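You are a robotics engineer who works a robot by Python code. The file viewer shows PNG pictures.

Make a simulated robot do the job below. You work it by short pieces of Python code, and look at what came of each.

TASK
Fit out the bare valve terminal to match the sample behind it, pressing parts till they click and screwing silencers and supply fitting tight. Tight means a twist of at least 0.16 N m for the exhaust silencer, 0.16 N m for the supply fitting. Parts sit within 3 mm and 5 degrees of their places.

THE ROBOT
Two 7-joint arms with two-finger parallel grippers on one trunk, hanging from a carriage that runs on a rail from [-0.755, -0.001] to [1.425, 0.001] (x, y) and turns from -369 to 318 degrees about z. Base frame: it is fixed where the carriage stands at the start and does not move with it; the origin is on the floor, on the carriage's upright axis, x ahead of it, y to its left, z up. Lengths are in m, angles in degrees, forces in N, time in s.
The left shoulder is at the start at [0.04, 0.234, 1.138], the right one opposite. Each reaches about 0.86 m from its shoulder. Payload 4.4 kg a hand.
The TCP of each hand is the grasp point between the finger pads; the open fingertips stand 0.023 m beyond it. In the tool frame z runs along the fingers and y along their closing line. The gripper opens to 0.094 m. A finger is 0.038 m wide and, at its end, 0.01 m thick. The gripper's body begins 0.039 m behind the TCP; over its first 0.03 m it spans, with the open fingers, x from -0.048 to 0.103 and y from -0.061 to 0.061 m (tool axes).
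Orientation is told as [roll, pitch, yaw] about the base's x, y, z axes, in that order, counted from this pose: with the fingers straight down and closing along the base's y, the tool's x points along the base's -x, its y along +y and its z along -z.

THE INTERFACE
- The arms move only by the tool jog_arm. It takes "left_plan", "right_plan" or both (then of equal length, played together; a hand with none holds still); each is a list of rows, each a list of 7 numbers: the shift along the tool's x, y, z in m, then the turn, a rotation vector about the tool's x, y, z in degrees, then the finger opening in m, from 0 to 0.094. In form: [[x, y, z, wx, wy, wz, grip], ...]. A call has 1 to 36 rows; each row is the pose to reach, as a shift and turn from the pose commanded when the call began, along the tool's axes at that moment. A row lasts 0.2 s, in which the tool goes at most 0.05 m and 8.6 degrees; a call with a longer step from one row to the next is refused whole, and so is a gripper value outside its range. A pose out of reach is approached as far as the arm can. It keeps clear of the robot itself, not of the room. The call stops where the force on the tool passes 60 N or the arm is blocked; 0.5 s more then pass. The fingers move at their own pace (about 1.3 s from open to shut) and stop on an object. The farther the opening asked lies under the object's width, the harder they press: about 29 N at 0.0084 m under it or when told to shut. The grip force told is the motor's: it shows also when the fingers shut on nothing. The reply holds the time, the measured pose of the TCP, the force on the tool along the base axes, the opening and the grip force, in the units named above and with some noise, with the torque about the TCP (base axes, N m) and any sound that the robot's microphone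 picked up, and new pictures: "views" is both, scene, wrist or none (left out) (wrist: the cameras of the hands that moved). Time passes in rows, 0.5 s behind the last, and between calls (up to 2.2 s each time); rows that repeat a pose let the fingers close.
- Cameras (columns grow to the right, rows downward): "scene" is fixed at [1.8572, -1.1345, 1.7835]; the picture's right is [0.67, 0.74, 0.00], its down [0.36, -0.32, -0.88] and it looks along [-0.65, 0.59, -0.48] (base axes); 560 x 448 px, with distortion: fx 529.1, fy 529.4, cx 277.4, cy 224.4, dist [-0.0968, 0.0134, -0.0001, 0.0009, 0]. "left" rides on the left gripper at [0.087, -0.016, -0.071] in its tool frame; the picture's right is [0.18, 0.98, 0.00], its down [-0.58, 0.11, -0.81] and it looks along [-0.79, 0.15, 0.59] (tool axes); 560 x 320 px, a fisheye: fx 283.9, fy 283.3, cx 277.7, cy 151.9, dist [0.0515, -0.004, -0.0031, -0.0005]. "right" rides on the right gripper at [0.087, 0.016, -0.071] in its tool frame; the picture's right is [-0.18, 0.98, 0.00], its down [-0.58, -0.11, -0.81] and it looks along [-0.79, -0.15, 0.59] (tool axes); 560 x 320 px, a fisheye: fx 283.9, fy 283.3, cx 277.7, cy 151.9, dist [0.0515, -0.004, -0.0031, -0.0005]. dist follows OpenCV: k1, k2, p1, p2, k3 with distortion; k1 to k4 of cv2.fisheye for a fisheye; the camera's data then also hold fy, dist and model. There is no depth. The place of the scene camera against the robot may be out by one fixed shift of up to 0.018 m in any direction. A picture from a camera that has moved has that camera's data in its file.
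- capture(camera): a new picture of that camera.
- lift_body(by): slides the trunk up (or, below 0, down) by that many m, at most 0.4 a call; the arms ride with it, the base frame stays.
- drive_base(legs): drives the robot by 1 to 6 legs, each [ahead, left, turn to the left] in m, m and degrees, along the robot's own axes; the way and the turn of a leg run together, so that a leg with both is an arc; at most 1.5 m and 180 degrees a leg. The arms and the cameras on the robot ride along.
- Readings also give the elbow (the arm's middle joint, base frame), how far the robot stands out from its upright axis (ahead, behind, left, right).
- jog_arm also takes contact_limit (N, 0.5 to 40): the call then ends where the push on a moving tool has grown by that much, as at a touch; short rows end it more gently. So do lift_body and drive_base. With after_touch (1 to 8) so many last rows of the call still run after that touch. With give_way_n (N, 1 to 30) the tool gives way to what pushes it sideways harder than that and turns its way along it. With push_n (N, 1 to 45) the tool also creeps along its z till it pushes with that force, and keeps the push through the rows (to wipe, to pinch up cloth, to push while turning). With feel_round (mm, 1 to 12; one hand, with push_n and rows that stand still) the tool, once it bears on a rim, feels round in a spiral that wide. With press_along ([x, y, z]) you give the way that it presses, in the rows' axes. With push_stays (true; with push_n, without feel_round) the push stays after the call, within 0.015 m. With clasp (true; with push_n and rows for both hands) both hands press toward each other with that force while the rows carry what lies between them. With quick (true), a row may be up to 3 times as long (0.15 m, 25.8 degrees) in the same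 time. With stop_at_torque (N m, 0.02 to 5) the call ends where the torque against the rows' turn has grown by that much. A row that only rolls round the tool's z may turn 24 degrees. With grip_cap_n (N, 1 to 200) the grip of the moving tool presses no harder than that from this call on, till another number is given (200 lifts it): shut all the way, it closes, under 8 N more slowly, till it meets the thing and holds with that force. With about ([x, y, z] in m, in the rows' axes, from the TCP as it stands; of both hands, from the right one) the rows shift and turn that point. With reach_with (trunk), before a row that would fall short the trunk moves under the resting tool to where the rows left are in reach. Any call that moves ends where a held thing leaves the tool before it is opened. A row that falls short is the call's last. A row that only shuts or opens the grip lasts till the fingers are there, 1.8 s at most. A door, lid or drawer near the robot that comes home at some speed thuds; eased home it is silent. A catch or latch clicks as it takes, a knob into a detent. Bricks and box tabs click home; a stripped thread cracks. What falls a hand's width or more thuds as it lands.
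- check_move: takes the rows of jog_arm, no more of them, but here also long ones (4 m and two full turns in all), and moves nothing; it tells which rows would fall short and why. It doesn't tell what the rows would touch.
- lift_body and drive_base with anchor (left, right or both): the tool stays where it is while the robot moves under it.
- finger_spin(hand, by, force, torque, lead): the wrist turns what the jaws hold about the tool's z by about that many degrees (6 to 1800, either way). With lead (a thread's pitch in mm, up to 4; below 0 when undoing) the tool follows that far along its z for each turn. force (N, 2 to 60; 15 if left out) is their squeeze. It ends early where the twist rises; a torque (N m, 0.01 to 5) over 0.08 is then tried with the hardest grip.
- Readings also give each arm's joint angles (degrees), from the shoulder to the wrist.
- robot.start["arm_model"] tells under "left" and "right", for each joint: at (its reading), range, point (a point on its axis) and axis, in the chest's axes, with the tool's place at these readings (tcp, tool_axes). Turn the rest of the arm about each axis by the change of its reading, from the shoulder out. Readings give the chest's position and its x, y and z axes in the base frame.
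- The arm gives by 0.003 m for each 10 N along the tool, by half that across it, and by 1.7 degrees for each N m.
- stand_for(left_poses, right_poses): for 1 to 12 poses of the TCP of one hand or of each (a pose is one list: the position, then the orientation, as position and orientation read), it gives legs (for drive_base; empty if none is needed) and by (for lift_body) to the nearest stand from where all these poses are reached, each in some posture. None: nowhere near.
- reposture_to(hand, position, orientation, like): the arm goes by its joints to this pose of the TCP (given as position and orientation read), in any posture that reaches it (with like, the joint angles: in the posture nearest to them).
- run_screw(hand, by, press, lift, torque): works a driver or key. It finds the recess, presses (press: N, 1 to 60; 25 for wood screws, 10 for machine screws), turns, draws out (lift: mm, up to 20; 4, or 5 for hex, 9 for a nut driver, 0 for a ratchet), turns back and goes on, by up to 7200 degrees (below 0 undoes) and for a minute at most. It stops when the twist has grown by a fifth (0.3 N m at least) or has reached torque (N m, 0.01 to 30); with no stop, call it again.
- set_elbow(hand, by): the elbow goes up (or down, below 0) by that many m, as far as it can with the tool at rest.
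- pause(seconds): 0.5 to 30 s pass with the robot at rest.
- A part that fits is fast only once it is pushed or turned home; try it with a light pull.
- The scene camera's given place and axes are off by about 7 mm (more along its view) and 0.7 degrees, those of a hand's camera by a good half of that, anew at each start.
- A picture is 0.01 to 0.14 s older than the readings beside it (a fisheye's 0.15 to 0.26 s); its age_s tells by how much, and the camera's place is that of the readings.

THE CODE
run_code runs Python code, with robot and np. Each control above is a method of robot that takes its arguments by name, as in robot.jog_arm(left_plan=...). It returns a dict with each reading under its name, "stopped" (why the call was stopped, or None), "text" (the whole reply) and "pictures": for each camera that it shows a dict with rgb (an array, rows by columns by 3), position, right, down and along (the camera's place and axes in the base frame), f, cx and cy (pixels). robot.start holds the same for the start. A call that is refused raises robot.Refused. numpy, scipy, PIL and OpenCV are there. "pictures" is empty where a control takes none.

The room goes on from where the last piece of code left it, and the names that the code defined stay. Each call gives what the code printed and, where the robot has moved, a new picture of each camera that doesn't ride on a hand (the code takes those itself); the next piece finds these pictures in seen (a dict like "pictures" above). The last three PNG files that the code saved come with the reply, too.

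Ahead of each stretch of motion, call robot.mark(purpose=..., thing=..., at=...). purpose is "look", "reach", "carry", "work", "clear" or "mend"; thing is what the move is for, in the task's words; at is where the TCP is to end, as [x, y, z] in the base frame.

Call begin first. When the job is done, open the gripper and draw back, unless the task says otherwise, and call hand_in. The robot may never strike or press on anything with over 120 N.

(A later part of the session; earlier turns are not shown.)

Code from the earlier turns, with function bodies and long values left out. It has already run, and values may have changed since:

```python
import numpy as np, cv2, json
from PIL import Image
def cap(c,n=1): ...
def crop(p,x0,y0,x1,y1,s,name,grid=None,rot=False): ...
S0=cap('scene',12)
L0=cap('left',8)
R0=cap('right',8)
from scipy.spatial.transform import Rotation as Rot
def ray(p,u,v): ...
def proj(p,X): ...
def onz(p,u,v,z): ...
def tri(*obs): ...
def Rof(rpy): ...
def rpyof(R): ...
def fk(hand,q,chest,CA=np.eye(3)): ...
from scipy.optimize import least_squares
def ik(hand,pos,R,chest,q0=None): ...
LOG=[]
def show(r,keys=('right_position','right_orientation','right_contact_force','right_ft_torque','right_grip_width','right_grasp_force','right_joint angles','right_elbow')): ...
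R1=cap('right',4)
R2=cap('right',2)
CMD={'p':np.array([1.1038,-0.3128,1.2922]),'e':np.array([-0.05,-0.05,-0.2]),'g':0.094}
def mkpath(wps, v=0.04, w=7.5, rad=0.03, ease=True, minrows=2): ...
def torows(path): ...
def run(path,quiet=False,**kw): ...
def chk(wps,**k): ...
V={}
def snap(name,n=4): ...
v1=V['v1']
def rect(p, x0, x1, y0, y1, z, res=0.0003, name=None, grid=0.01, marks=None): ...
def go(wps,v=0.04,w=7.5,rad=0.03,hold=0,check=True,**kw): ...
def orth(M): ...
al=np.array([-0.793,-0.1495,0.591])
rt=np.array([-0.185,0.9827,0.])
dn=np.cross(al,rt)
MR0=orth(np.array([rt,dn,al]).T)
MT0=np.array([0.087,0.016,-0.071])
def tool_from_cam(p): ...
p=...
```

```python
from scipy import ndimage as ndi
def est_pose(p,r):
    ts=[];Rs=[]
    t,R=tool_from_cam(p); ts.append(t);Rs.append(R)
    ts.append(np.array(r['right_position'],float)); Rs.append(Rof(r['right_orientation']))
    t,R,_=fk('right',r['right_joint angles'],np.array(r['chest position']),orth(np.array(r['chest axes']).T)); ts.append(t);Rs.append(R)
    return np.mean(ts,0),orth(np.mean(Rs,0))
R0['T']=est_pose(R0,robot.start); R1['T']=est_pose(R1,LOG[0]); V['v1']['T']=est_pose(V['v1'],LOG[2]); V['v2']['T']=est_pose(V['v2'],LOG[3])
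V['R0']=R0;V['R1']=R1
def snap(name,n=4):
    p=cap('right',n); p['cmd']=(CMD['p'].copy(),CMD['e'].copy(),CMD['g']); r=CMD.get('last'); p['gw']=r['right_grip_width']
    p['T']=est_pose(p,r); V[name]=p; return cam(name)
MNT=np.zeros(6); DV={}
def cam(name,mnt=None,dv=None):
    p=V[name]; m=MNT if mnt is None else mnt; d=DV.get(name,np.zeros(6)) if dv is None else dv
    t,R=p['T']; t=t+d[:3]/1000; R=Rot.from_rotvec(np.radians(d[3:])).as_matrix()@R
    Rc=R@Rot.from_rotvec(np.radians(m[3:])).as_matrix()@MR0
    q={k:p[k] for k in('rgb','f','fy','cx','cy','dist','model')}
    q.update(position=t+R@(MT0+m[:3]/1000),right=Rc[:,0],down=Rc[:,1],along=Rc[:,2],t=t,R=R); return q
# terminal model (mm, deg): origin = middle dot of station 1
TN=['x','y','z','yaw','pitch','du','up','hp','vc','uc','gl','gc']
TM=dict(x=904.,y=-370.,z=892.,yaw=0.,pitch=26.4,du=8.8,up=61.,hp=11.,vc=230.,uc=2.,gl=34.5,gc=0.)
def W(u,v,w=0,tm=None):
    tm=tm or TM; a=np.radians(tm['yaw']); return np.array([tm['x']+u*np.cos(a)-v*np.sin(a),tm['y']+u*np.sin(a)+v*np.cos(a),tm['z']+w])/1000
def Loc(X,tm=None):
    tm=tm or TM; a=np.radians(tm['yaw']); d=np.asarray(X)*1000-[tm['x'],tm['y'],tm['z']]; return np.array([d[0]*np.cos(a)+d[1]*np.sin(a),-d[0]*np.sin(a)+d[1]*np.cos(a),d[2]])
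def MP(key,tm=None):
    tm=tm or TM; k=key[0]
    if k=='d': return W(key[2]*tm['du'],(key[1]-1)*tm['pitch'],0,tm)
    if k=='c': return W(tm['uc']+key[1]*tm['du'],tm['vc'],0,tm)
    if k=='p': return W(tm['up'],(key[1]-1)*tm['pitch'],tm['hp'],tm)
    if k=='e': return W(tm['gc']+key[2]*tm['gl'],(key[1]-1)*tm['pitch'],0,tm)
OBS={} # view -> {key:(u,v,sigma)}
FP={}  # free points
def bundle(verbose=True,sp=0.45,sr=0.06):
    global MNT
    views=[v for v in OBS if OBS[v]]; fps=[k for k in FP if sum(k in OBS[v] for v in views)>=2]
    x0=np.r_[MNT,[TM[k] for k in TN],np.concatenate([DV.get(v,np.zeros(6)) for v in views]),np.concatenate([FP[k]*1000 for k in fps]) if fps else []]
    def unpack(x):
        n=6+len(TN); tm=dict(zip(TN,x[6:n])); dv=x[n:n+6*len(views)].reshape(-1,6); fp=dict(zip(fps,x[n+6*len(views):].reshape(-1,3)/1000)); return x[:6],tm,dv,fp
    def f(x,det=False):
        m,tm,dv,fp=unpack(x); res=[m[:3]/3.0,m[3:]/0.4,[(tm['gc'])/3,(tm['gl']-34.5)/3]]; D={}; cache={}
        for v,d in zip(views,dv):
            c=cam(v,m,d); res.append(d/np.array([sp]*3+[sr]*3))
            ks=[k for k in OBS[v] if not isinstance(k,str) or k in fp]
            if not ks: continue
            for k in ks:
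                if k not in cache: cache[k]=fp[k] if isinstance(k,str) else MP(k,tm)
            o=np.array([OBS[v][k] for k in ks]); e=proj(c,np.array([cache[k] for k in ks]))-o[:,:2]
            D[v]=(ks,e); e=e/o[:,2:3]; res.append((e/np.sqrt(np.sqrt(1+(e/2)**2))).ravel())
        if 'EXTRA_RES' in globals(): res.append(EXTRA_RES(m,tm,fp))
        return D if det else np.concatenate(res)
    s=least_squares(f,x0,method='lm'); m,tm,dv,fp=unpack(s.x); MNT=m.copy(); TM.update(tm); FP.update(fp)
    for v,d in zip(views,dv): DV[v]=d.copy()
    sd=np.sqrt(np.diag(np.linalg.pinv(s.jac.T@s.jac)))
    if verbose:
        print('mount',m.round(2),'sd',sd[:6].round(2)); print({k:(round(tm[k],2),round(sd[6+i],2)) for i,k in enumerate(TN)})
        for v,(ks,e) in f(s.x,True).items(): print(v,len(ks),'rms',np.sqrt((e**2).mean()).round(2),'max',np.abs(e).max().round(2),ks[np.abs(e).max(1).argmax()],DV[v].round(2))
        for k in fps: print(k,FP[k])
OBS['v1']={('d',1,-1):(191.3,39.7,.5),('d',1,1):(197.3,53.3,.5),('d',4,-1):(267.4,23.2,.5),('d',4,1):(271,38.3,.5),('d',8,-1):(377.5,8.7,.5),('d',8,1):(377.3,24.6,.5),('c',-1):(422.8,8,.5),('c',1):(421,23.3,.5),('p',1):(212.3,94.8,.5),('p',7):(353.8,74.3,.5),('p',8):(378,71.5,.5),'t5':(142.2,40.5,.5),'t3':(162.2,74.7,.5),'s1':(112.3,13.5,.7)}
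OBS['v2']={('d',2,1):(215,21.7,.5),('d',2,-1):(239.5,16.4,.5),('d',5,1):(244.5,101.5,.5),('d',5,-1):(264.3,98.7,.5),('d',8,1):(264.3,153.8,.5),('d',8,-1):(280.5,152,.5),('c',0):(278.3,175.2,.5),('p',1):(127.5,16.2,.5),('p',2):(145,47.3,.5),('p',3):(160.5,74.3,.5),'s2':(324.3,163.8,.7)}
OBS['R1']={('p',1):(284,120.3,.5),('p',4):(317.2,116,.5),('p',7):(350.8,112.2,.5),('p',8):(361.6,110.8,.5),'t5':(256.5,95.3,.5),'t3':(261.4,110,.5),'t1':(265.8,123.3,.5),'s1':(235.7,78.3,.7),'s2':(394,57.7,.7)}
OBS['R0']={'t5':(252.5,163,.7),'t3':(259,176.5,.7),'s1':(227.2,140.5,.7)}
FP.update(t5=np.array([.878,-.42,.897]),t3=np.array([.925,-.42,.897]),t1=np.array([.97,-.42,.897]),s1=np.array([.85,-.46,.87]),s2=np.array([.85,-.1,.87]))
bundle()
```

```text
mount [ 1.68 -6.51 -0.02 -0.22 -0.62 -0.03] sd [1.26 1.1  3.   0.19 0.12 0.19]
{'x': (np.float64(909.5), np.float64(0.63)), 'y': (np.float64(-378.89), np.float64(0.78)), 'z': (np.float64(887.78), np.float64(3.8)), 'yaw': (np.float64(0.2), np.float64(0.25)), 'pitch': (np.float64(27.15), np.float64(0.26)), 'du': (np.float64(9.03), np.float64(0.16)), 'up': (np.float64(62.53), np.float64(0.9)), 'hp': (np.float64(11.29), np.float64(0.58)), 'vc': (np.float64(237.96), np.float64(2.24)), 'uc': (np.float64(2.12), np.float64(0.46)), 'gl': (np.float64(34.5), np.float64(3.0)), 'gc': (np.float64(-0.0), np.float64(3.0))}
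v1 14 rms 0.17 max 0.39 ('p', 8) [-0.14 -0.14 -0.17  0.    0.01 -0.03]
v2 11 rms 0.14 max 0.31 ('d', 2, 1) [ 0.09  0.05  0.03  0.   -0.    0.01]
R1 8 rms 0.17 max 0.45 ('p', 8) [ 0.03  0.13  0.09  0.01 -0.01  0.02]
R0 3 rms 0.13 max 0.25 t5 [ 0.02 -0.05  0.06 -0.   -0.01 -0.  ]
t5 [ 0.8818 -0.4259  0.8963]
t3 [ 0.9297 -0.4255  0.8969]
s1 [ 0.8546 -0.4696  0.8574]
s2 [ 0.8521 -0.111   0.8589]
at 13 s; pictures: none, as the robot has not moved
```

```python
def patch(c,X,half,res=0.1,ax=None):
    # horizontal patch round X in terminal axes, mm
    a=np.radians(TM['yaw']) if ax is None else ax; eu=np.array([np.cos(a),np.sin(a),0]); ev=np.array([-np.sin(a),np.cos(a),0])
    hu,hv=half if np.ndim(half) else (half,half)
    gu=np.arange(-hu,hu+1e-6,res); gv=np.arange(-hv,hv+1e-6,res); U,Vv=np.meshgrid(gu,gv,indexing='ij')
    uv=proj(c,X+(U[...,None]*eu+Vv[...,None]*ev)/1000).astype(np.float32)
    ok=(uv[...,0].min()>=0)&(uv[...,1].min()>=0)&(uv[...,0].max()<=559)&(uv[...,1].max()<=319)
    return cv2.remap(c['rgb'].astype(np.float32),uv[...,0],uv[...,1],cv2.INTER_CUBIC),U,Vv,eu,ev,ok
def find_dot(c,X,r0=3.1):
    X0=X.copy()
    for it in range(4):
        a,U,Vv,eu,ev,ok=patch(c,X,6,0.2)
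        if not ok: return None
        g=a.mean(2); r=np.hypot(U,Vv); bgm=(np.abs(Vv)>4.6)&(np.abs(U)<4); bg=np.median(g[bgm]); fg=np.median(g[r<1.5])
        if fg-bg<12: 
            if it: return None
            fg=np.percentile(g[r<4],90)
            if fg-bg<12: return None
        w=np.clip(((g-bg)/(fg-bg)-0.3)/0.4,0,1)*(r<4.4)
        if w.sum()<1: return None
        X=X+((w*U).sum()*eu+(w*Vv).sum()*ev)/w.sum()/1000
    ar=np.sqrt(w.sum()*0.04/np.pi); col=a[bgm].mean(0)
    if not(2.5<ar<3.6) or np.std(g[bgm])>0.25*(fg-bg) or np.ptp(col)>16 or np.linalg.norm(X-X0)>0.003: return None
    return proj(c,X)
def find_ring(c,X,r0,span=1.8,sign=1,mink=22):
    # edge of a dark hole (sign=1: brighter outward)
    X0=X.copy()
    for it in range(3):
        a,U,Vv,eu,ev,ok=patch(c,X,r0+span+.6,0.15)
        if not ok: return None
        g=ndi.gaussian_filter(a.mean(2),1.5); n=U.shape[0]; cc=(0-U[0,0])/0.15; pts=[]
        rr=np.arange(r0-span,r0+span,0.05)
        for th in np.linspace(0,2*np.pi,32,endpoint=False):
            pr=ndi.map_coordinates(g,[cc+rr*np.cos(th)/0.15,cc+rr*np.sin(th)/0.15],order=1); dg=ndi.gaussian_filter1d(pr,4,order=1)*sign*20; j=dg.argmax()
            if 0<j<len(rr)-1 and dg[j]>10: pts.append((rr[j]*np.cos(th),rr[j]*np.sin(th)))
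        if len(pts)<mink: return None
        pts=np.array(pts); s=least_squares(lambda q:np.hypot(*(pts-q[:2]).T)-q[2],[0,0,r0],loss='soft_l1',f_scale=.15)
        X=X+(s.x[0]*eu+s.x[1]*ev)/1000
    if np.median(np.abs(s.fun))>.22 or abs(s.x[2]-r0)>.7 or np.linalg.norm(X-X0)>0.003: return None
    return proj(c,X),s.x[2]
def find_edge(c,X,sgn):
    a,U,Vv,eu,ev,ok=patch(c,X,(4.5,6),0.15)
    if not ok: return None
    g=a.mean(2)[::sgn]; u=U[::sgn,0]; lo=np.median(g[:8]); hi=np.median(g[-8:])
    if hi-lo<35 or g[:8].std()>7 or np.ptp(a[::sgn][:8].mean((0,1)))>16 or g[-8:].std()>14: return None
    m=np.clip(((g-lo)/(hi-lo)-.25)/.5,0,1); pos=(1-m).sum(0)
    if pos.std()*.15>.35: return None
    e=u[0]+sgn*(pos.mean()-.5)*0.15
    return proj(c,X+e*eu/1000)
FILLED=set(); PFILLED=set()
def autoobs(name,draw=None,maxrow=185):
    c=cam(name); o={k:v for k,v in OBS.get(name,{}).items() if isinstance(k,str)}; rad=[]
    for i in range(1,9):
        if i not in FILLED:
            for k in(-1,0,1):
                r=find_dot(c,MP(('d',i,k)))
                if r is not None: o[('d',i,k)]=(*r,.25)
            for k in(-1,1):
                r=find_edge(c,MP(('e',i,k)),k)
                if r is not None: o[('e',i,k)]=(*r,.5)
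        if i not in PFILLED:
            r=find_ring(c,MP(('p',i)),4.6)
            if r is not None: o[('p',i)]=(*r[0],.35); rad.append(round(r[1],2))
    if 'c' not in FILLED:
        for k in(0,1):
            r=find_dot(c,MP(('c',k)))
            if r is not None: o[('c',k)]=(*r,.3)
    for k in('t5','t3','t1'):
        if k not in PFILLED:
            r=find_ring(c,FP[k],6.3)
            if r is not None: o[k]=(*r[0],.35); rad.append((k,round(r[1],2)))
    OBS[name]={k:v for k,v in o.items() if v[1]<maxrow}; print(name,len(o),'radii',rad)
    if draw:
        a=cv2.resize(c['rgb'][:200],None,fx=3,fy=3,interpolation=cv2.INTER_CUBIC)
        for k,v in OBS[name].items(): cv2.drawMarker(a,(int(round((v[0]+.5)*3-.5)),int(round((v[1]+.5)*3-.5))),(255,0,0),cv2.MARKER_CROSS,7,1)
        Image.fromarray(a).save(draw)
autoobs('v1','a.png'); autoobs('v2','b.png'); bundle()
c=cam('R1')
for uv in [(279.3,50.5),(271.8,49.5),(279.8,56),(302.5,33),(296,27.5)]: print(onz(c,*uv,0.863))
```

```text
v1 44 radii [np.float64(4.9), np.float64(5.1), np.float64(4.91), np.float64(4.98), ('t5', np.float64(6.82)), ('t3', np.float64(6.58))]
v2 38 radii [np.float64(5.26), np.float64(5.28), np.float64(5.14)]
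mount [ 1.33 -7.17 -0.02 -0.31 -0.56 -0.01] sd [1.08 0.84 3.   0.11 0.09 0.17]
{'x': (np.float64(909.6), np.float64(0.57)), 'y': (np.float64(-378.73), np.float64(0.73)), 'z': (np.float64(887.52), np.float64(3.53)), 'yaw': (np.float64(0.14), np.float64(0.19)), 'pitch': (np.float64(27.11), np.float64(0.21)), 'du': (np.float64(9.05), np.float64(0.09)), 'up': (np.float64(62.46), np.float64(0.62)), 'hp': (np.float64(11.53), np.float64(0.35)), 'vc': (np.float64(237.63), np.float64(1.85)), 'uc': (np.float64(1.95), np.float64(0.21)), 'gl': (np.float64(36.03), np.float64(0.31)), 'gc': (np.float64(-0.21), np.float64(0.12))}
v1 44 rms 0.14 max 0.46 ('e', 2, -1) [-0.23 -0.16 -0.16  0.01  0.01 -0.03]
v2 38 rms 0.07 max 0.33 ('e', 8, 1) [ 0.1   0.06 -0.08 -0.01 -0.    0.01]
R1 8 rms 0.18 max 0.43 ('p', 8) [ 0.1   0.12  0.17  0.01 -0.03  0.02]
R0 3 rms 0.12 max 0.24 t5 [ 0.04 -0.02  0.07 -0.   -0.01 -0.  ]
t5 [ 0.8822 -0.4263  0.8954]
t3 [ 0.9302 -0.4259  0.896 ]
s1 [ 0.8544 -0.4697  0.8571]
s2 [ 0.8526 -0.1109  0.8584]
[ 0.7955 -0.3577  0.863 ]
[ 0.7901 -0.3724  0.863 ]
[ 0.8095 -0.3593  0.863 ]
[ 0.7621 -0.3051  0.863 ]
[ 0.7475 -0.316   0.863 ]
at 13 s; pictures: a.png, b.png
```

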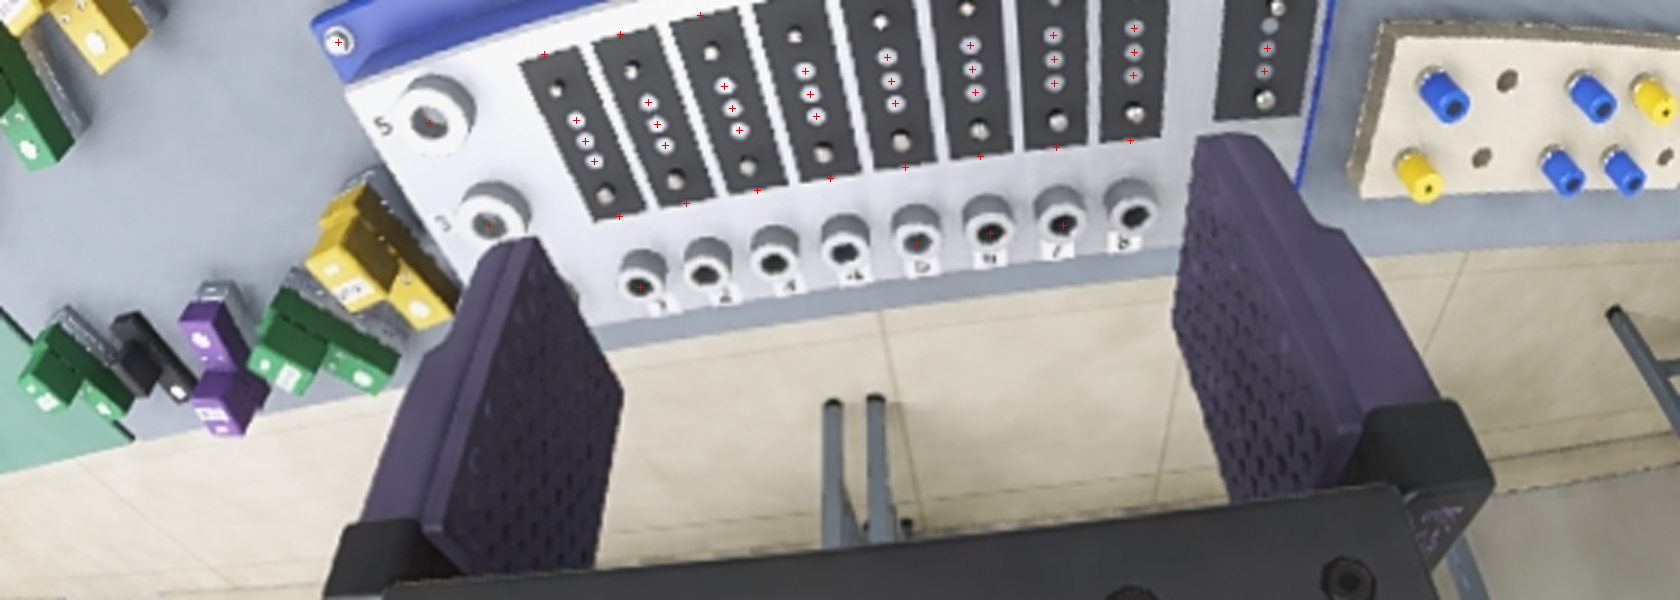

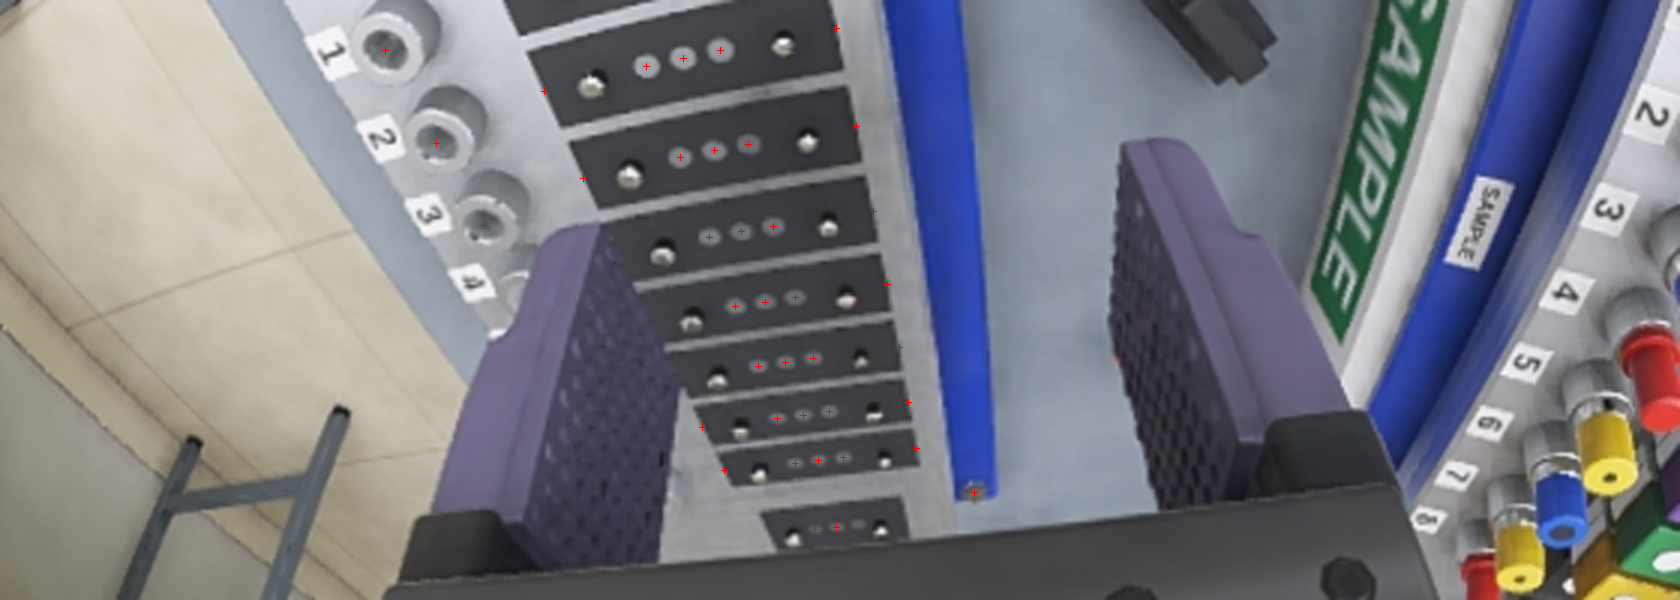

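```python
CMD['p']=np.array([0.8685,-0.35,0.9997]); CMD['e']=np.array([0.15,0.25,90.25])
robot.mark(purpose='reach',thing='blanking plate',at=[0.80,-0.364,0.925])
go([([0.80,-0.364,0.925],[0,0,129],0.034)])
c=snap('v3',6); print(V['v3']['T'][0],rpyof(V['v3']['T'][1])); crop(c,0,0,560,200,3,'a.png',20); crop(c,180,0,380,140,7,'b.png',10); crop(V['v2'],370,0,440,40,14,'c.png',10)
```

```text
stopped: None t 15.1
position=[0.8006, -0.3629, 0.9249]; orientation=[-0.2, -0.4, 128.7]; contact_force=[-0.9, 0.0, 0.4]; ft_torque=[0.03, 0.01, 0.02]; grip_width=0.0336; grasp_force=0.0; joint angles=[54.1, 81.2, -102.8, 132.9, 49.5, -60.8, -65.6]; elbow=[0.6559, -0.5992, 1.2637]
EXTRA {"right joints allow a turn about the tool's z of": [240.0, -110.0]}
  meas-cmd mm [ 0.6  1.1 -0.1]
[ 0.8003 -0.3635  0.9249] [ -0.1262  -0.3704 128.6858]
at 15 s; pictures: scene, a.png, b.png, c.png
```

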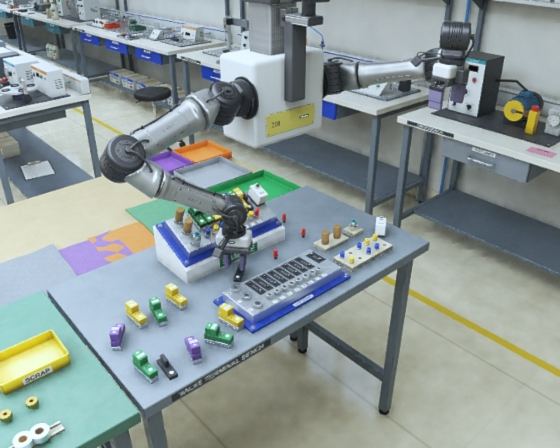

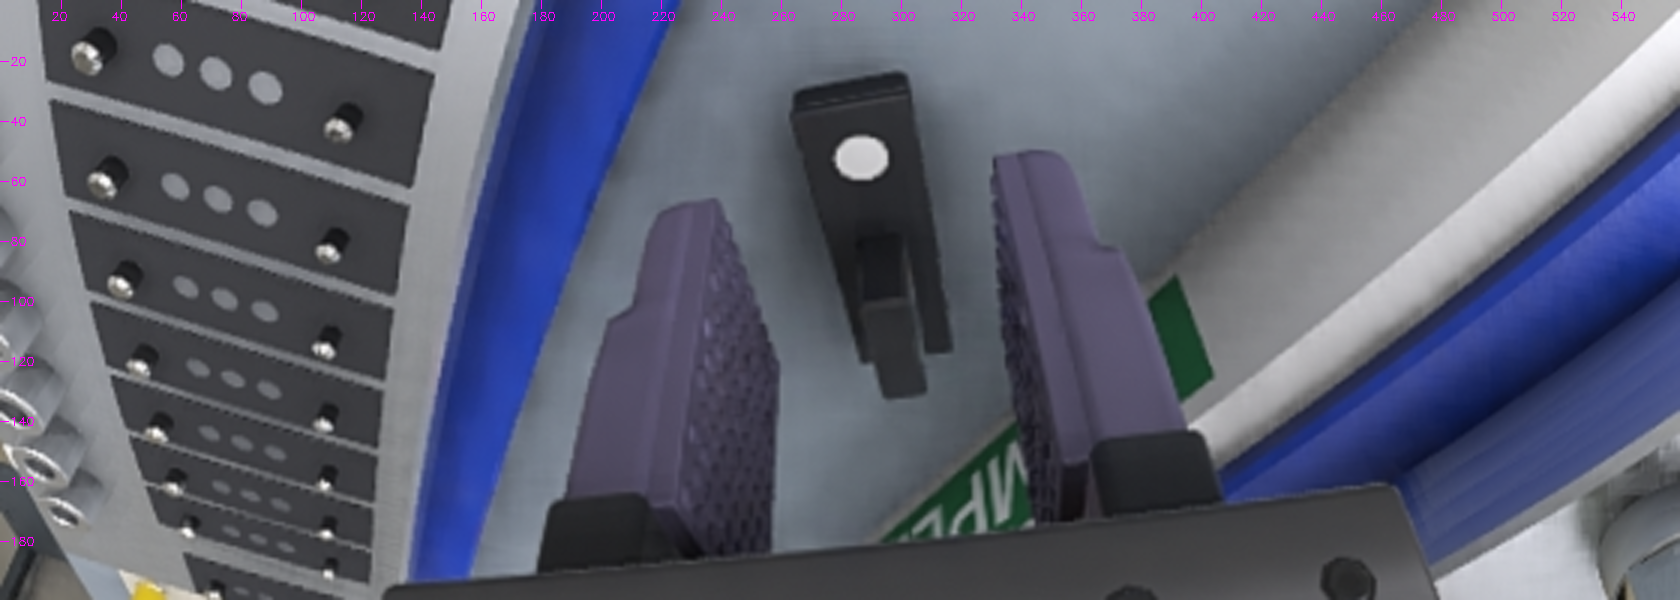

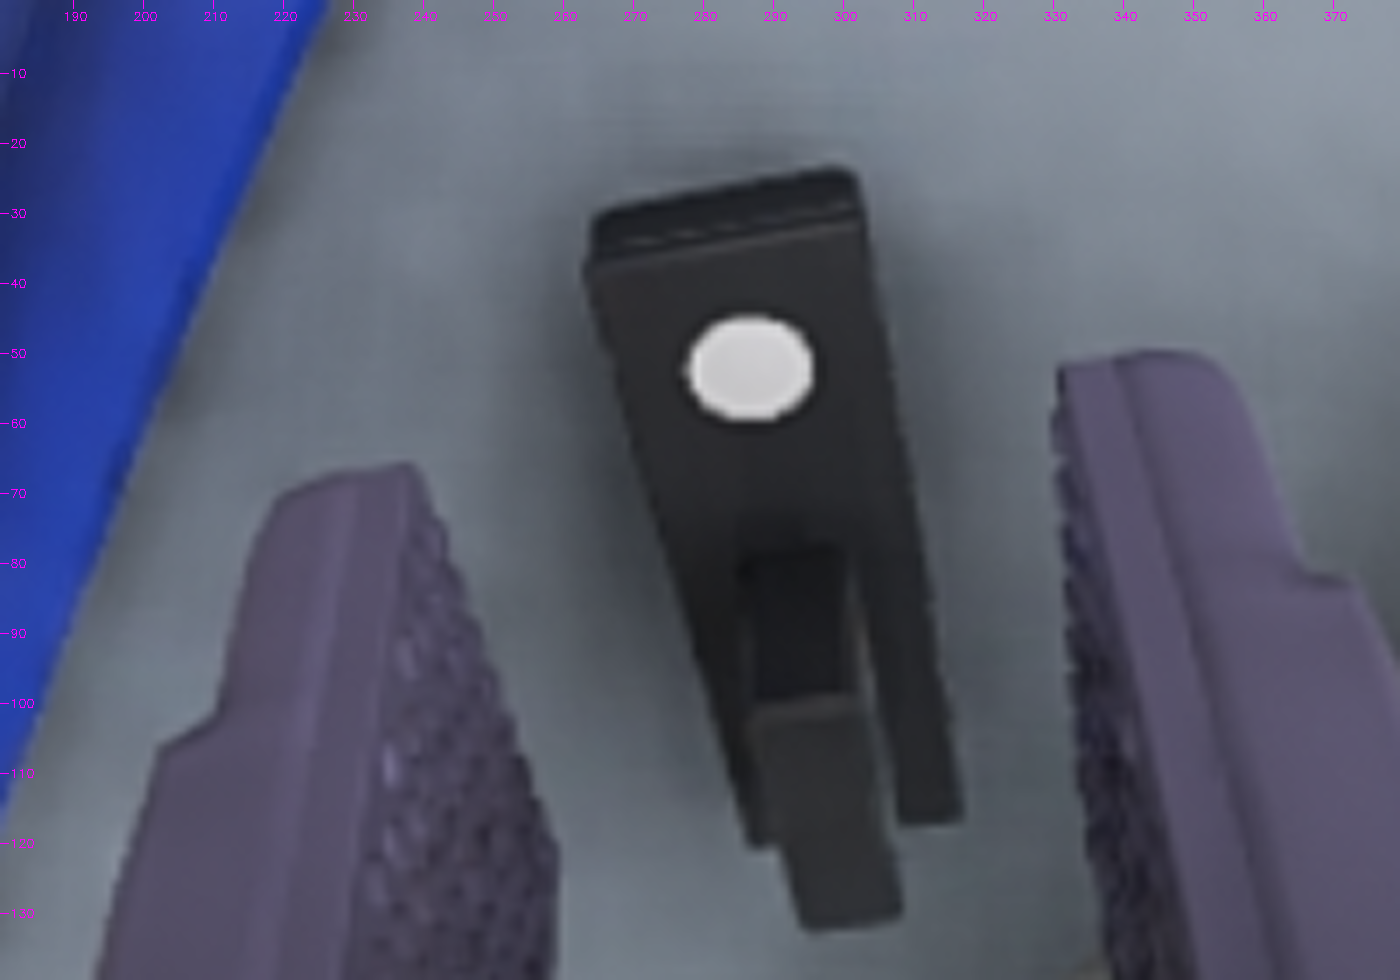

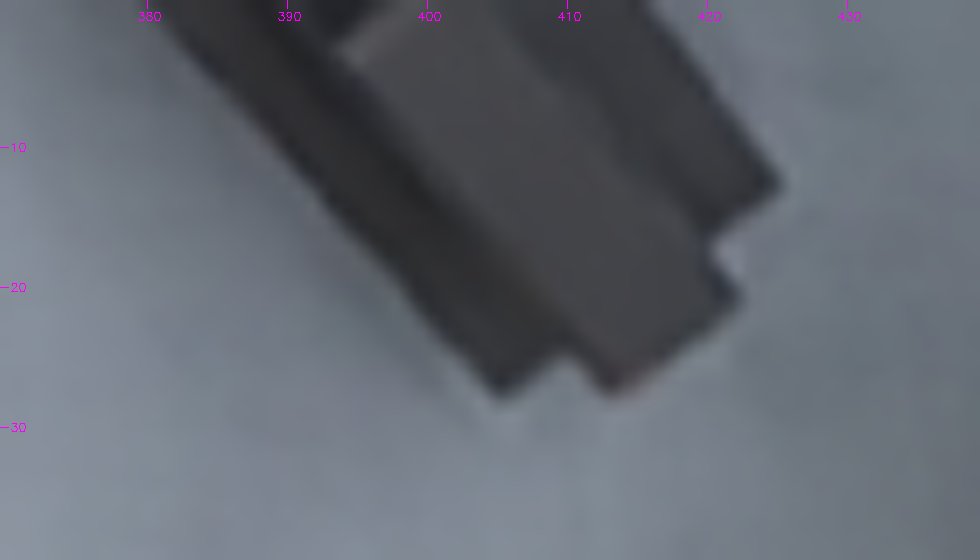

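```python
autoobs('v3'); 
OBS['v3'].update({'b_rl':(286.5,120.7,.5),'b_rr':(317,117,.5),'f_rl':(293.5,132.7,.5),'f_rr':(308.7,130.5,.5),'b_dot':(286.5,52.2,.3),'b_fl':(262.7,37.8,.6),'b_fr':(303,30.7,.6)})
OBS['v2'].update({'b_rl':(405.2,28.3,.5),'b_rr':(425.5,12.7,.5),'f_rl':(413,28.5,.5),'f_rr':(422.7,20.7,.5)})
OBS['R1'].update({'b_dot':(279.3,50.5,.4),'b_fl':(279.8,56,.7),'b_fr':(271.8,49.5,.7)})
for k in['b_rl','b_rr','f_rl','f_rr','b_dot','b_fl','b_fr']: FP[k]=np.array([.78,-.34,.86])
bundle()
def toolcam(m=None):
    m=MNT if m is None else m; Rc=Rot.from_rotvec(np.radians(m[3:])).as_matrix()@MR0; p=V['v1']
    q={k:p[k] for k in('f','fy','cx','cy','dist','model')}; q.update(position=MT0+m[:3]/1000,right=Rc[:,0],down=Rc[:,1],along=Rc[:,2]); return q
tc=toolcam()
def ony(c,u,v,y):
    o,d=ray(c,u,v); return o+d*(y-o[1])/d[1]
FING=[(.0941,-1,1,178,78.5),(.0941,-1,-1,207.5,131),(.0941,1,1,398.5,45),(.0941,1,-1,390.3,107),(.0727,-1,1,199,73.7),(.0727,-1,-1,226,127),(.0727,1,1,373.5,47.3),(.0336,-1,1,238,65.5),(.0336,-1,-1,259,121),(.0336,1,1,330.5,52)]
for gw,s,n,u,v in FING: print(gw,s,n,(onz(tc,u,v,0.023)*1000).round(1),(ony(tc,u,v,s*gw/2)*1000).round(1))
```

```text
v3 36 radii []
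mount [ 1.58 -6.05 -0.28 -0.41 -0.47  0.22] sd [0.53 0.56 3.   0.08 0.07 0.15]
{'x': (np.float64(908.86), np.float64(0.42)), 'y': (np.float64(-378.49), np.float64(0.45)), 'z': (np.float64(886.33), np.float64(3.09)), 'yaw': (np.float64(-0.14), np.float64(0.16)), 'pitch': (np.float64(27.23), np.float64(0.1)), 'du': (np.float64(9.06), np.float64(0.05)), 'up': (np.float64(62.86), np.float64(0.37)), 'hp': (np.float64(11.45), np.float64(0.35)), 'vc': (np.float64(238.76), np.float64(0.87)), 'uc': (np.float64(1.95), np.float64(0.21)), 'gl': (np.float64(36.19), np.float64(0.16)), 'gc': (np.float64(-0.2), np.float64(0.08))}
v1 44 rms 0.15 max 0.49 ('e', 3, -1) [-0.4  -0.33 -0.17 -0.01  0.02 -0.04]
v2 42 rms 0.08 max 0.31 ('e', 8, 1) [ 0.29  0.63 -0.26  0.03 -0.01 -0.03]
R1 11 rms 0.22 max 0.65 ('p', 8) [ 0.08  0.15  0.21  0.01 -0.04  0.03]
R0 3 rms 0.09 max 0.14 t5 [ 0.03  0.04  0.02  0.   -0.    0.  ]
v3 40 rms 0.35 max 1.84 ('e', 2, -1) [-0.01 -0.48  0.2  -0.04 -0.01  0.03]
t5 [ 0.8811 -0.426   0.8944]
t3 [ 0.9294 -0.4259  0.8948]
s1 [ 0.8529 -0.4693  0.8562]
s2 [ 0.8528 -0.1101  0.8576]
b_rl [ 0.7691 -0.3062  0.8574]
b_rr [ 0.753  -0.322   0.8596]
f_rl [ 0.7714 -0.3187  0.8787]
f_rr [ 0.7642 -0.3257  0.8793]
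b_dot [ 0.798  -0.358   0.8566]
b_fl [ 0.814  -0.3594  0.8545]
b_fr [ 0.7955 -0.3731  0.8524]
0.0941 -1 1 [ 22.3 -46.   23. ] [ 21.  -47.1  24.8]
0.0941 -1 -1 [-14.1 -46.3  23. ] [-15.5 -47.   24.3]
0.0941 1 1 [22.2 47.  23. ] [22.1 47.  23.1]
0.0941 1 -1 [-13.9  47.   23. ] [-14.  47.  23.]
0.0727 -1 1 [ 22.4 -35.8  23. ] [ 21.6 -36.4  24.1]
0.0727 -1 -1 [-13.2 -35.6  23. ] [-14.7 -36.4  24.5]
0.0727 1 1 [22.1 36.6 23. ] [22.6 36.4 22.3]
0.0336 -1 1 [ 22.6 -18.4  23. ] [ 26.3 -16.8  17.7]
0.0336 -1 -1 [-12.2 -18.   23. ] [ -7.8 -16.8  18.8]
0.0336 1 1 [22.2 19.2 23. ] [39.3 16.8 -1.2]
at 15 s; pictures: none, as the robot has not moved
```

```python
def EXTRA_RES(m,tm,fp):
    tc=toolcam(m); P=np.array([onz(tc,u,v,0.023)*1000 for gw,s,n,u,v in FING])
    return np.array([(P[0,0]+P[1,0])/2/0.8,(P[2,0]+P[3,0])/2/0.8,(P[0,1]+P[2,1])/2/.5,(P[1,1]+P[3,1])/2/.5,(P[4,1]+P[6,1])/2/.5,(P[7,1]+P[9,1])/2/.5,(tm['pitch']-27)/0.3])
def resid(name):
    c=cam(name)
    for k,o in OBS[name].items():
        X=FP[k] if isinstance(k,str) else MP(k); print(k,np.round(o[:2],1),(proj(c,X)-o[:2]).round(2))
autoobs('v3','a.png'); bundle(); resid('v3')
```

```text
v3 43 radii []
mount [ 1.35 -6.05 -4.46 -0.4  -0.45  0.21] sd [0.51 0.34 0.77 0.08 0.07 0.14]
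{'x': (np.float64(908.77), np.float64(0.38)), 'y': (np.float64(-378.36), np.float64(0.44)), 'z': (np.float64(890.75), np.float64(0.83)), 'yaw': (np.float64(-0.13), np.float64(0.15)), 'pitch': (np.float64(27.19), np.float64(0.09)), 'du': (np.float64(9.05), np.float64(0.04)), 'up': (np.float64(62.76), np.float64(0.35)), 'hp': (np.float64(11.44), np.float64(0.35)), 'vc': (np.float64(238.41), np.float64(0.81)), 'uc': (np.float64(1.95), np.float64(0.21)), 'gl': (np.float64(36.07), np.float64(0.14)), 'gc': (np.float64(-0.27), np.float64(0.08))}
v1 44 rms 0.14 max 0.49 ('e', 2, -1) [-0.47 -0.35 -0.25 -0.01  0.03 -0.04]
v2 42 rms 0.1 max 0.42 ('e', 8, 1) [ 0.25  0.61 -0.25  0.03 -0.01 -0.03]
R1 11 rms 0.21 max 0.62 ('p', 8) [ 0.1   0.17  0.22  0.02 -0.04  0.03]
R0 3 rms 0.09 max 0.15 t5 [ 0.03  0.04  0.03  0.   -0.    0.  ]
v3 40 rms 0.08 max 0.2 ('e', 3, 1) [ 0.09 -0.46  0.26 -0.04 -0.01  0.03]
t5 [ 0.8812 -0.426   0.8986]
t3 [ 0.9294 -0.4259  0.899 ]
s1 [ 0.853  -0.4693  0.8605]
s2 [ 0.8528 -0.1102  0.8619]
b_rl [ 0.769  -0.3061  0.8616]
b_rr [ 0.7529 -0.3218  0.8637]
f_rl [ 0.7714 -0.3185  0.8829]
f_rr [ 0.7642 -0.3256  0.8834]
b_dot [ 0.798  -0.3579  0.8609]
b_fl [ 0.814  -0.3593  0.8588]
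b_fr [ 0.7956 -0.373   0.8567]
b_rl [286.5 120.7] [0.08 0.01]
b_rr [317 117] [0.16 0.01]
f_rl [293.5 132.7] [0.16 0.02]
f_rr [308.7 130.5] [0.14 0.01]
b_dot [286.5  52.2] [-0.02  0.01]
b_fl [262.7  37.8] [ 0.02 -0.01]
b_fr [303.   30.7] [ 0.01 -0.01]
('d', 2, -1) [88.  28.9] [ 0.01 -0.05]
('d', 2, 0) [71.5 24.1] [0.01 0.04]
('d', 2, 1) [55.7 19.6] [-0.11  0.04]
('e', 2, -1) [140.4  44.7] [0.  0.1]
('d', 3, -1) [87.  70.5] [ 0.01 -0.11]
('d', 3, 0) [72.2 66. ] [-0.01  0.02]
('d', 3, 1) [58.  61.7] [-0.13  0.04]
('e', 3, -1) [133.5  84.5] [0.02 0.1 ]
('e', 3, 1) [18.6 50.3] [-0.2 -0. ]
('d', 4, -1) [ 87.8 103.4] [-0.04 -0.07]
('d', 4, 0) [74.4 99.3] [0.03 0.03]
('d', 4, 1) [61.5 95.3] [-0.05  0.08]
('e', 4, -1) [129.3 115.7] [-0.02  0.07]
('e', 4, 1) [25.4 84.3] [-0.17 -0.01]
('d', 5, -1) [ 89.2 129.6] [ 0.11 -0.1 ]
('d', 5, 0) [ 77.2 125.9] [ 0.08 -0.03]
('d', 5, 1) [ 65.6 122.3] [-0.1  -0.01]
('e', 5, -1) [126.6 140.4] [0.05 0.09]
('e', 5, 1) [ 32.4 112. ] [-0.15 -0.01]
('d', 6, -1) [ 91.3 150.6] [-0.06 -0.06]
('d', 6, 0) [ 80.2 147.2] [0.06 0.06]
('d', 6, 1) [ 69.4 144. ] [0.03 0.08]
('e', 6, -1) [124.9 160.2] [0.09 0.09]
('e', 6, 1) [ 38.9 134.5] [-0.03  0.03]
('d', 7, -1) [ 93.  167.8] [ 0.08 -0.08]
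('d', 7, 0) [ 83.  164.8] [ 0.08 -0.01]
('d', 7, 1) [ 73.3 161.9] [-0.1  -0.04]
('e', 7, -1) [123.9 176.3] [-0.06  0.05]
('e', 7, 1) [ 45.1 153.2] [-0.15 -0.01]
('d', 8, -1) [ 94.9 182. ] [ 0.12 -0.09]
('d', 8, 0) [ 85.6 179.3] [ 0.19 -0.01]
('d', 8, 1) [ 76.7 176.7] [-0.06 -0.05]
('e', 8, 1) [ 50.5 168.6] [-0.04  0.02]
at 15 s; pictures: a.png
```

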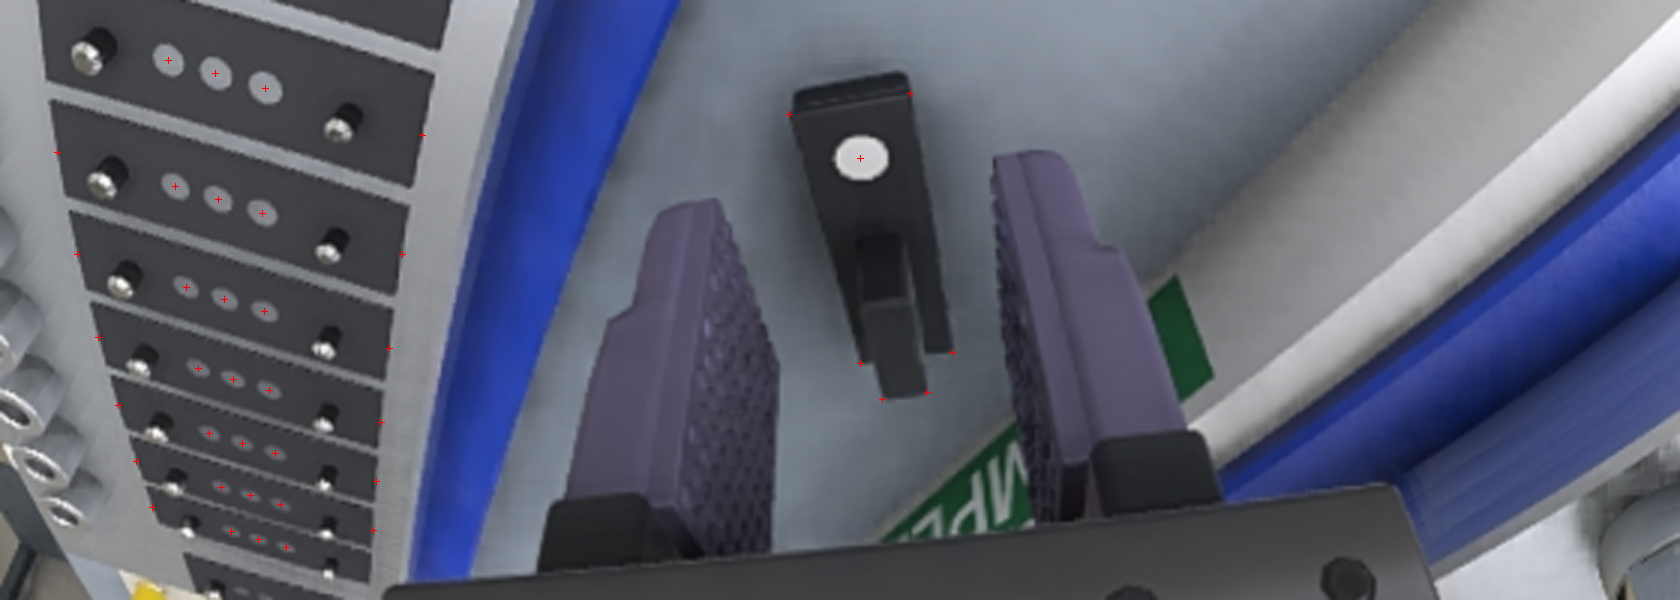

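```python
def EXTRA_RES(m,tm,fp):
    tc=toolcam(m); P=np.array([onz(tc,u,v,0.023)*1000 for gw,s,n,u,v in FING])
    return np.array([(P[0,0]+P[1,0])/2/0.8,(P[2,0]+P[3,0])/2/0.8,(P[0,1]+P[2,1])/2/.5,(P[1,1]+P[3,1])/2/.5,(P[4,1]+P[6,1])/2/.5,(P[7,1]+P[9,1])/2/.5,(tm['pitch']-27)/0.08])
bundle()
c=cam('v3')
for z in(0.861,0.862,0.863):
    C=np.array([onz(c,*uv,z) for uv in[(262.7,37.8),(303,30.7),(317,117),(286.5,120.7)]])
    ctr=C.mean(0); d=(C[0]+C[1]-C[2]-C[3])/2
    print(z,'ctr',ctr,'len',np.linalg.norm(d),'w',np.linalg.norm(C[0]-C[1]),np.linalg.norm(C[2]-C[3]),'head',np.degrees(np.arctan2(d[1],d[0])),'dot',(onz(c,286.5,52.2,z)-ctr)@d/np.linalg.norm(d))
    e=d/np.linalg.norm(d); o,dr=ray(c,281,26.3); t=((ctr+d/2-o)@e)/(dr@e); print(' bottom front',o+dr*t)
    o,dr=ray(c,292,78.5); X=o+dr*(z-o[2])/dr[2]; print(' fin foot',(X-ctr)@e); o,dr=ray(c,294,100); t=((X-o)@e)/(dr@e); Xt=o+dr*t; print(' fin top',Xt, 'fin rear',(onz(c,301,131.6,Xt[2])-ctr)@e)
_=rect(c,0.73,0.83,-0.39,-0.29,0.862,0.00012,'a.png',0.01)
```

```text
mount [ 0.99 -6.12 -4.08 -0.38 -0.44  0.19] sd [0.46 0.33 0.74 0.07 0.07 0.14]
{'x': (np.float64(908.54), np.float64(0.36)), 'y': (np.float64(-378.17), np.float64(0.43)), 'z': (np.float64(891.03), np.float64(0.81)), 'yaw': (np.float64(-0.1), np.float64(0.15)), 'pitch': (np.float64(27.09), np.float64(0.06)), 'du': (np.float64(9.02), np.float64(0.04)), 'up': (np.float64(62.53), np.float64(0.32)), 'hp': (np.float64(11.41), np.float64(0.35)), 'vc': (np.float64(237.52), np.float64(0.58)), 'uc': (np.float64(1.94), np.float64(0.21)), 'gl': (np.float64(35.94), np.float64(0.12)), 'gc': (np.float64(-0.26), np.float64(0.08))}
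v1 44 rms 0.14 max 0.51 ('e', 2, -1) [-0.52 -0.48 -0.47 -0.02  0.03 -0.04]
v2 42 rms 0.1 max 0.42 ('e', 8, 1) [ 0.11  0.66 -0.26  0.04 -0.   -0.02]
R1 11 rms 0.19 max 0.48 ('p', 8) [ 0.13  0.19  0.21  0.02 -0.04  0.03]
R0 3 rms 0.1 max 0.18 t5 [ 0.04  0.03  0.04  0.   -0.01  0.  ]
v3 40 rms 0.08 max 0.19 ('d', 8, 0) [ 0.23 -0.4   0.48 -0.04 -0.02  0.03]
t5 [ 0.8813 -0.4259  0.8984]
t3 [ 0.9294 -0.4258  0.8989]
s1 [ 0.8531 -0.4692  0.8603]
s2 [ 0.8526 -0.1104  0.8619]
b_rl [ 0.7693 -0.3061  0.8618]
b_rr [ 0.7532 -0.3218  0.864 ]
f_rl [ 0.7716 -0.3186  0.8831]
f_rr [ 0.7644 -0.3256  0.8836]
b_dot [ 0.7981 -0.3578  0.8611]
b_fl [ 0.8141 -0.3591  0.859 ]
b_fr [ 0.7957 -0.3728  0.8569]
0.861 ctr [ 0.783  -0.3399  0.861 ] len 0.07176146709932774 w 0.02260219998837468 0.022426970160663955 head -50.29135827723883 dot 0.023408343446398003
 bottom front [ 0.8065 -0.3669  0.8518]
 fin foot 0.0030252867816116446
 fin top [ 0.785  -0.3421  0.8806] fin rear -0.02650193866130267
0.862 ctr [ 0.7835 -0.3406  0.862 ] len 0.07124482017601541 w 0.022439475373674127 0.022265507113696237 head -50.29135827723882 dot 0.02323981499916497
 bottom front [ 0.8068 -0.3675  0.8529]
 fin foot 0.003003506219270465
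 fin top [ 0.7855 -0.3428  0.8815] fin rear -0.026311137864933318
0.863 ctr [ 0.7839 -0.3413  0.863 ] len 0.07072817325270303 w 0.022276750758973608 0.02210404406672864 head -50.291358277238835 dot 0.023071286551931823
 bottom front [ 0.8071 -0.368   0.854 ]
 fin foot 0.002981725656929171
 fin top [ 0.7859 -0.3435  0.8824] fin rear -0.02612033706856407
at 15 s; pictures: a.png
```

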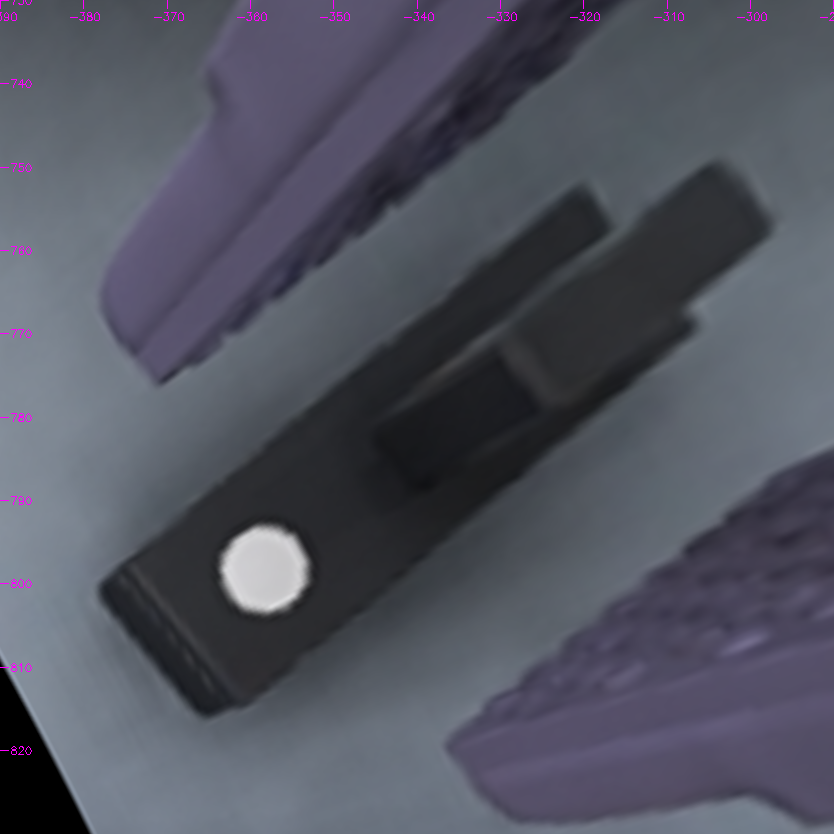

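```python
def sync(name=None,gain=1.0):
    if name: c=cam(name); t,R=c['t'],c['R']
    else:
        r=CMD['last']; t=np.array(r['right_position']); R=Rof(r['right_orientation'])
    e=rpyof(R); e[2]+=360*np.round((CMD['e'][2]-e[2])/360)
    CMD['p']=CMD['p']+gain*(t-CMD['p']); CMD['e']=CMD['e']+gain*(e-CMD['e'])
def dirv(h): return np.array([np.cos(np.radians(h)),np.sin(np.radians(h)),0])
def go_close(wps,g,**kw):
    path=mkpath(wps,**{k:kw.pop(k) for k in('v','w','rad') if k in kw}); last=path[-1].copy(); last[6]=g
    path=np.vstack([path,last]); t=robot.check_move(right_plan=torows(path))['text']
    if 'short' in t: raise RuntimeError(t)
    return run(path,**kw)
sync('v3',0.8)
ctr=np.array([0.7828,-0.3396,0.8605]); hd=-50.3
tgt=ctr-0.004*dirv(hd); tgt[2]=0.8855
robot.mark(purpose='reach',thing='blanking plate',at=tgt.tolist())
go_close([(tgt+[0,0,0.012],[0,0,hd+180],0.028),(tgt,None,None)],0.0,v=0.02,rad=0.01)
c=snap('v4',4); print(V['v4']['T'][0],rpyof(V['v4']['T'][1])); crop(c,0,0,560,200,3,'a.png',20)
```

```text
stopped: None t 17.3
position=[0.7796, -0.336, 0.8842]; orientation=[-0.1, 0.0, 129.8]; contact_force=[0.2, -0.8, 0.2]; ft_torque=[-0.02, 0.01, 0.02]; grip_width=0.0093; grasp_force=29.0; joint angles=[48.3, 74.9, -105.1, 131.5, 39.5, -60.2, -57.6]; elbow=[0.6787, -0.5872, 1.2287]
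EXTRA {"right joints allow a turn about the tool's z of": [240.0, -130.0]}
  meas-cmd mm [-0.6  0.5 -1.3]
[ 0.7795 -0.3364  0.8842] [ -0.1084   0.0474 129.8997]
at 17 s; pictures: scene, a.png
```

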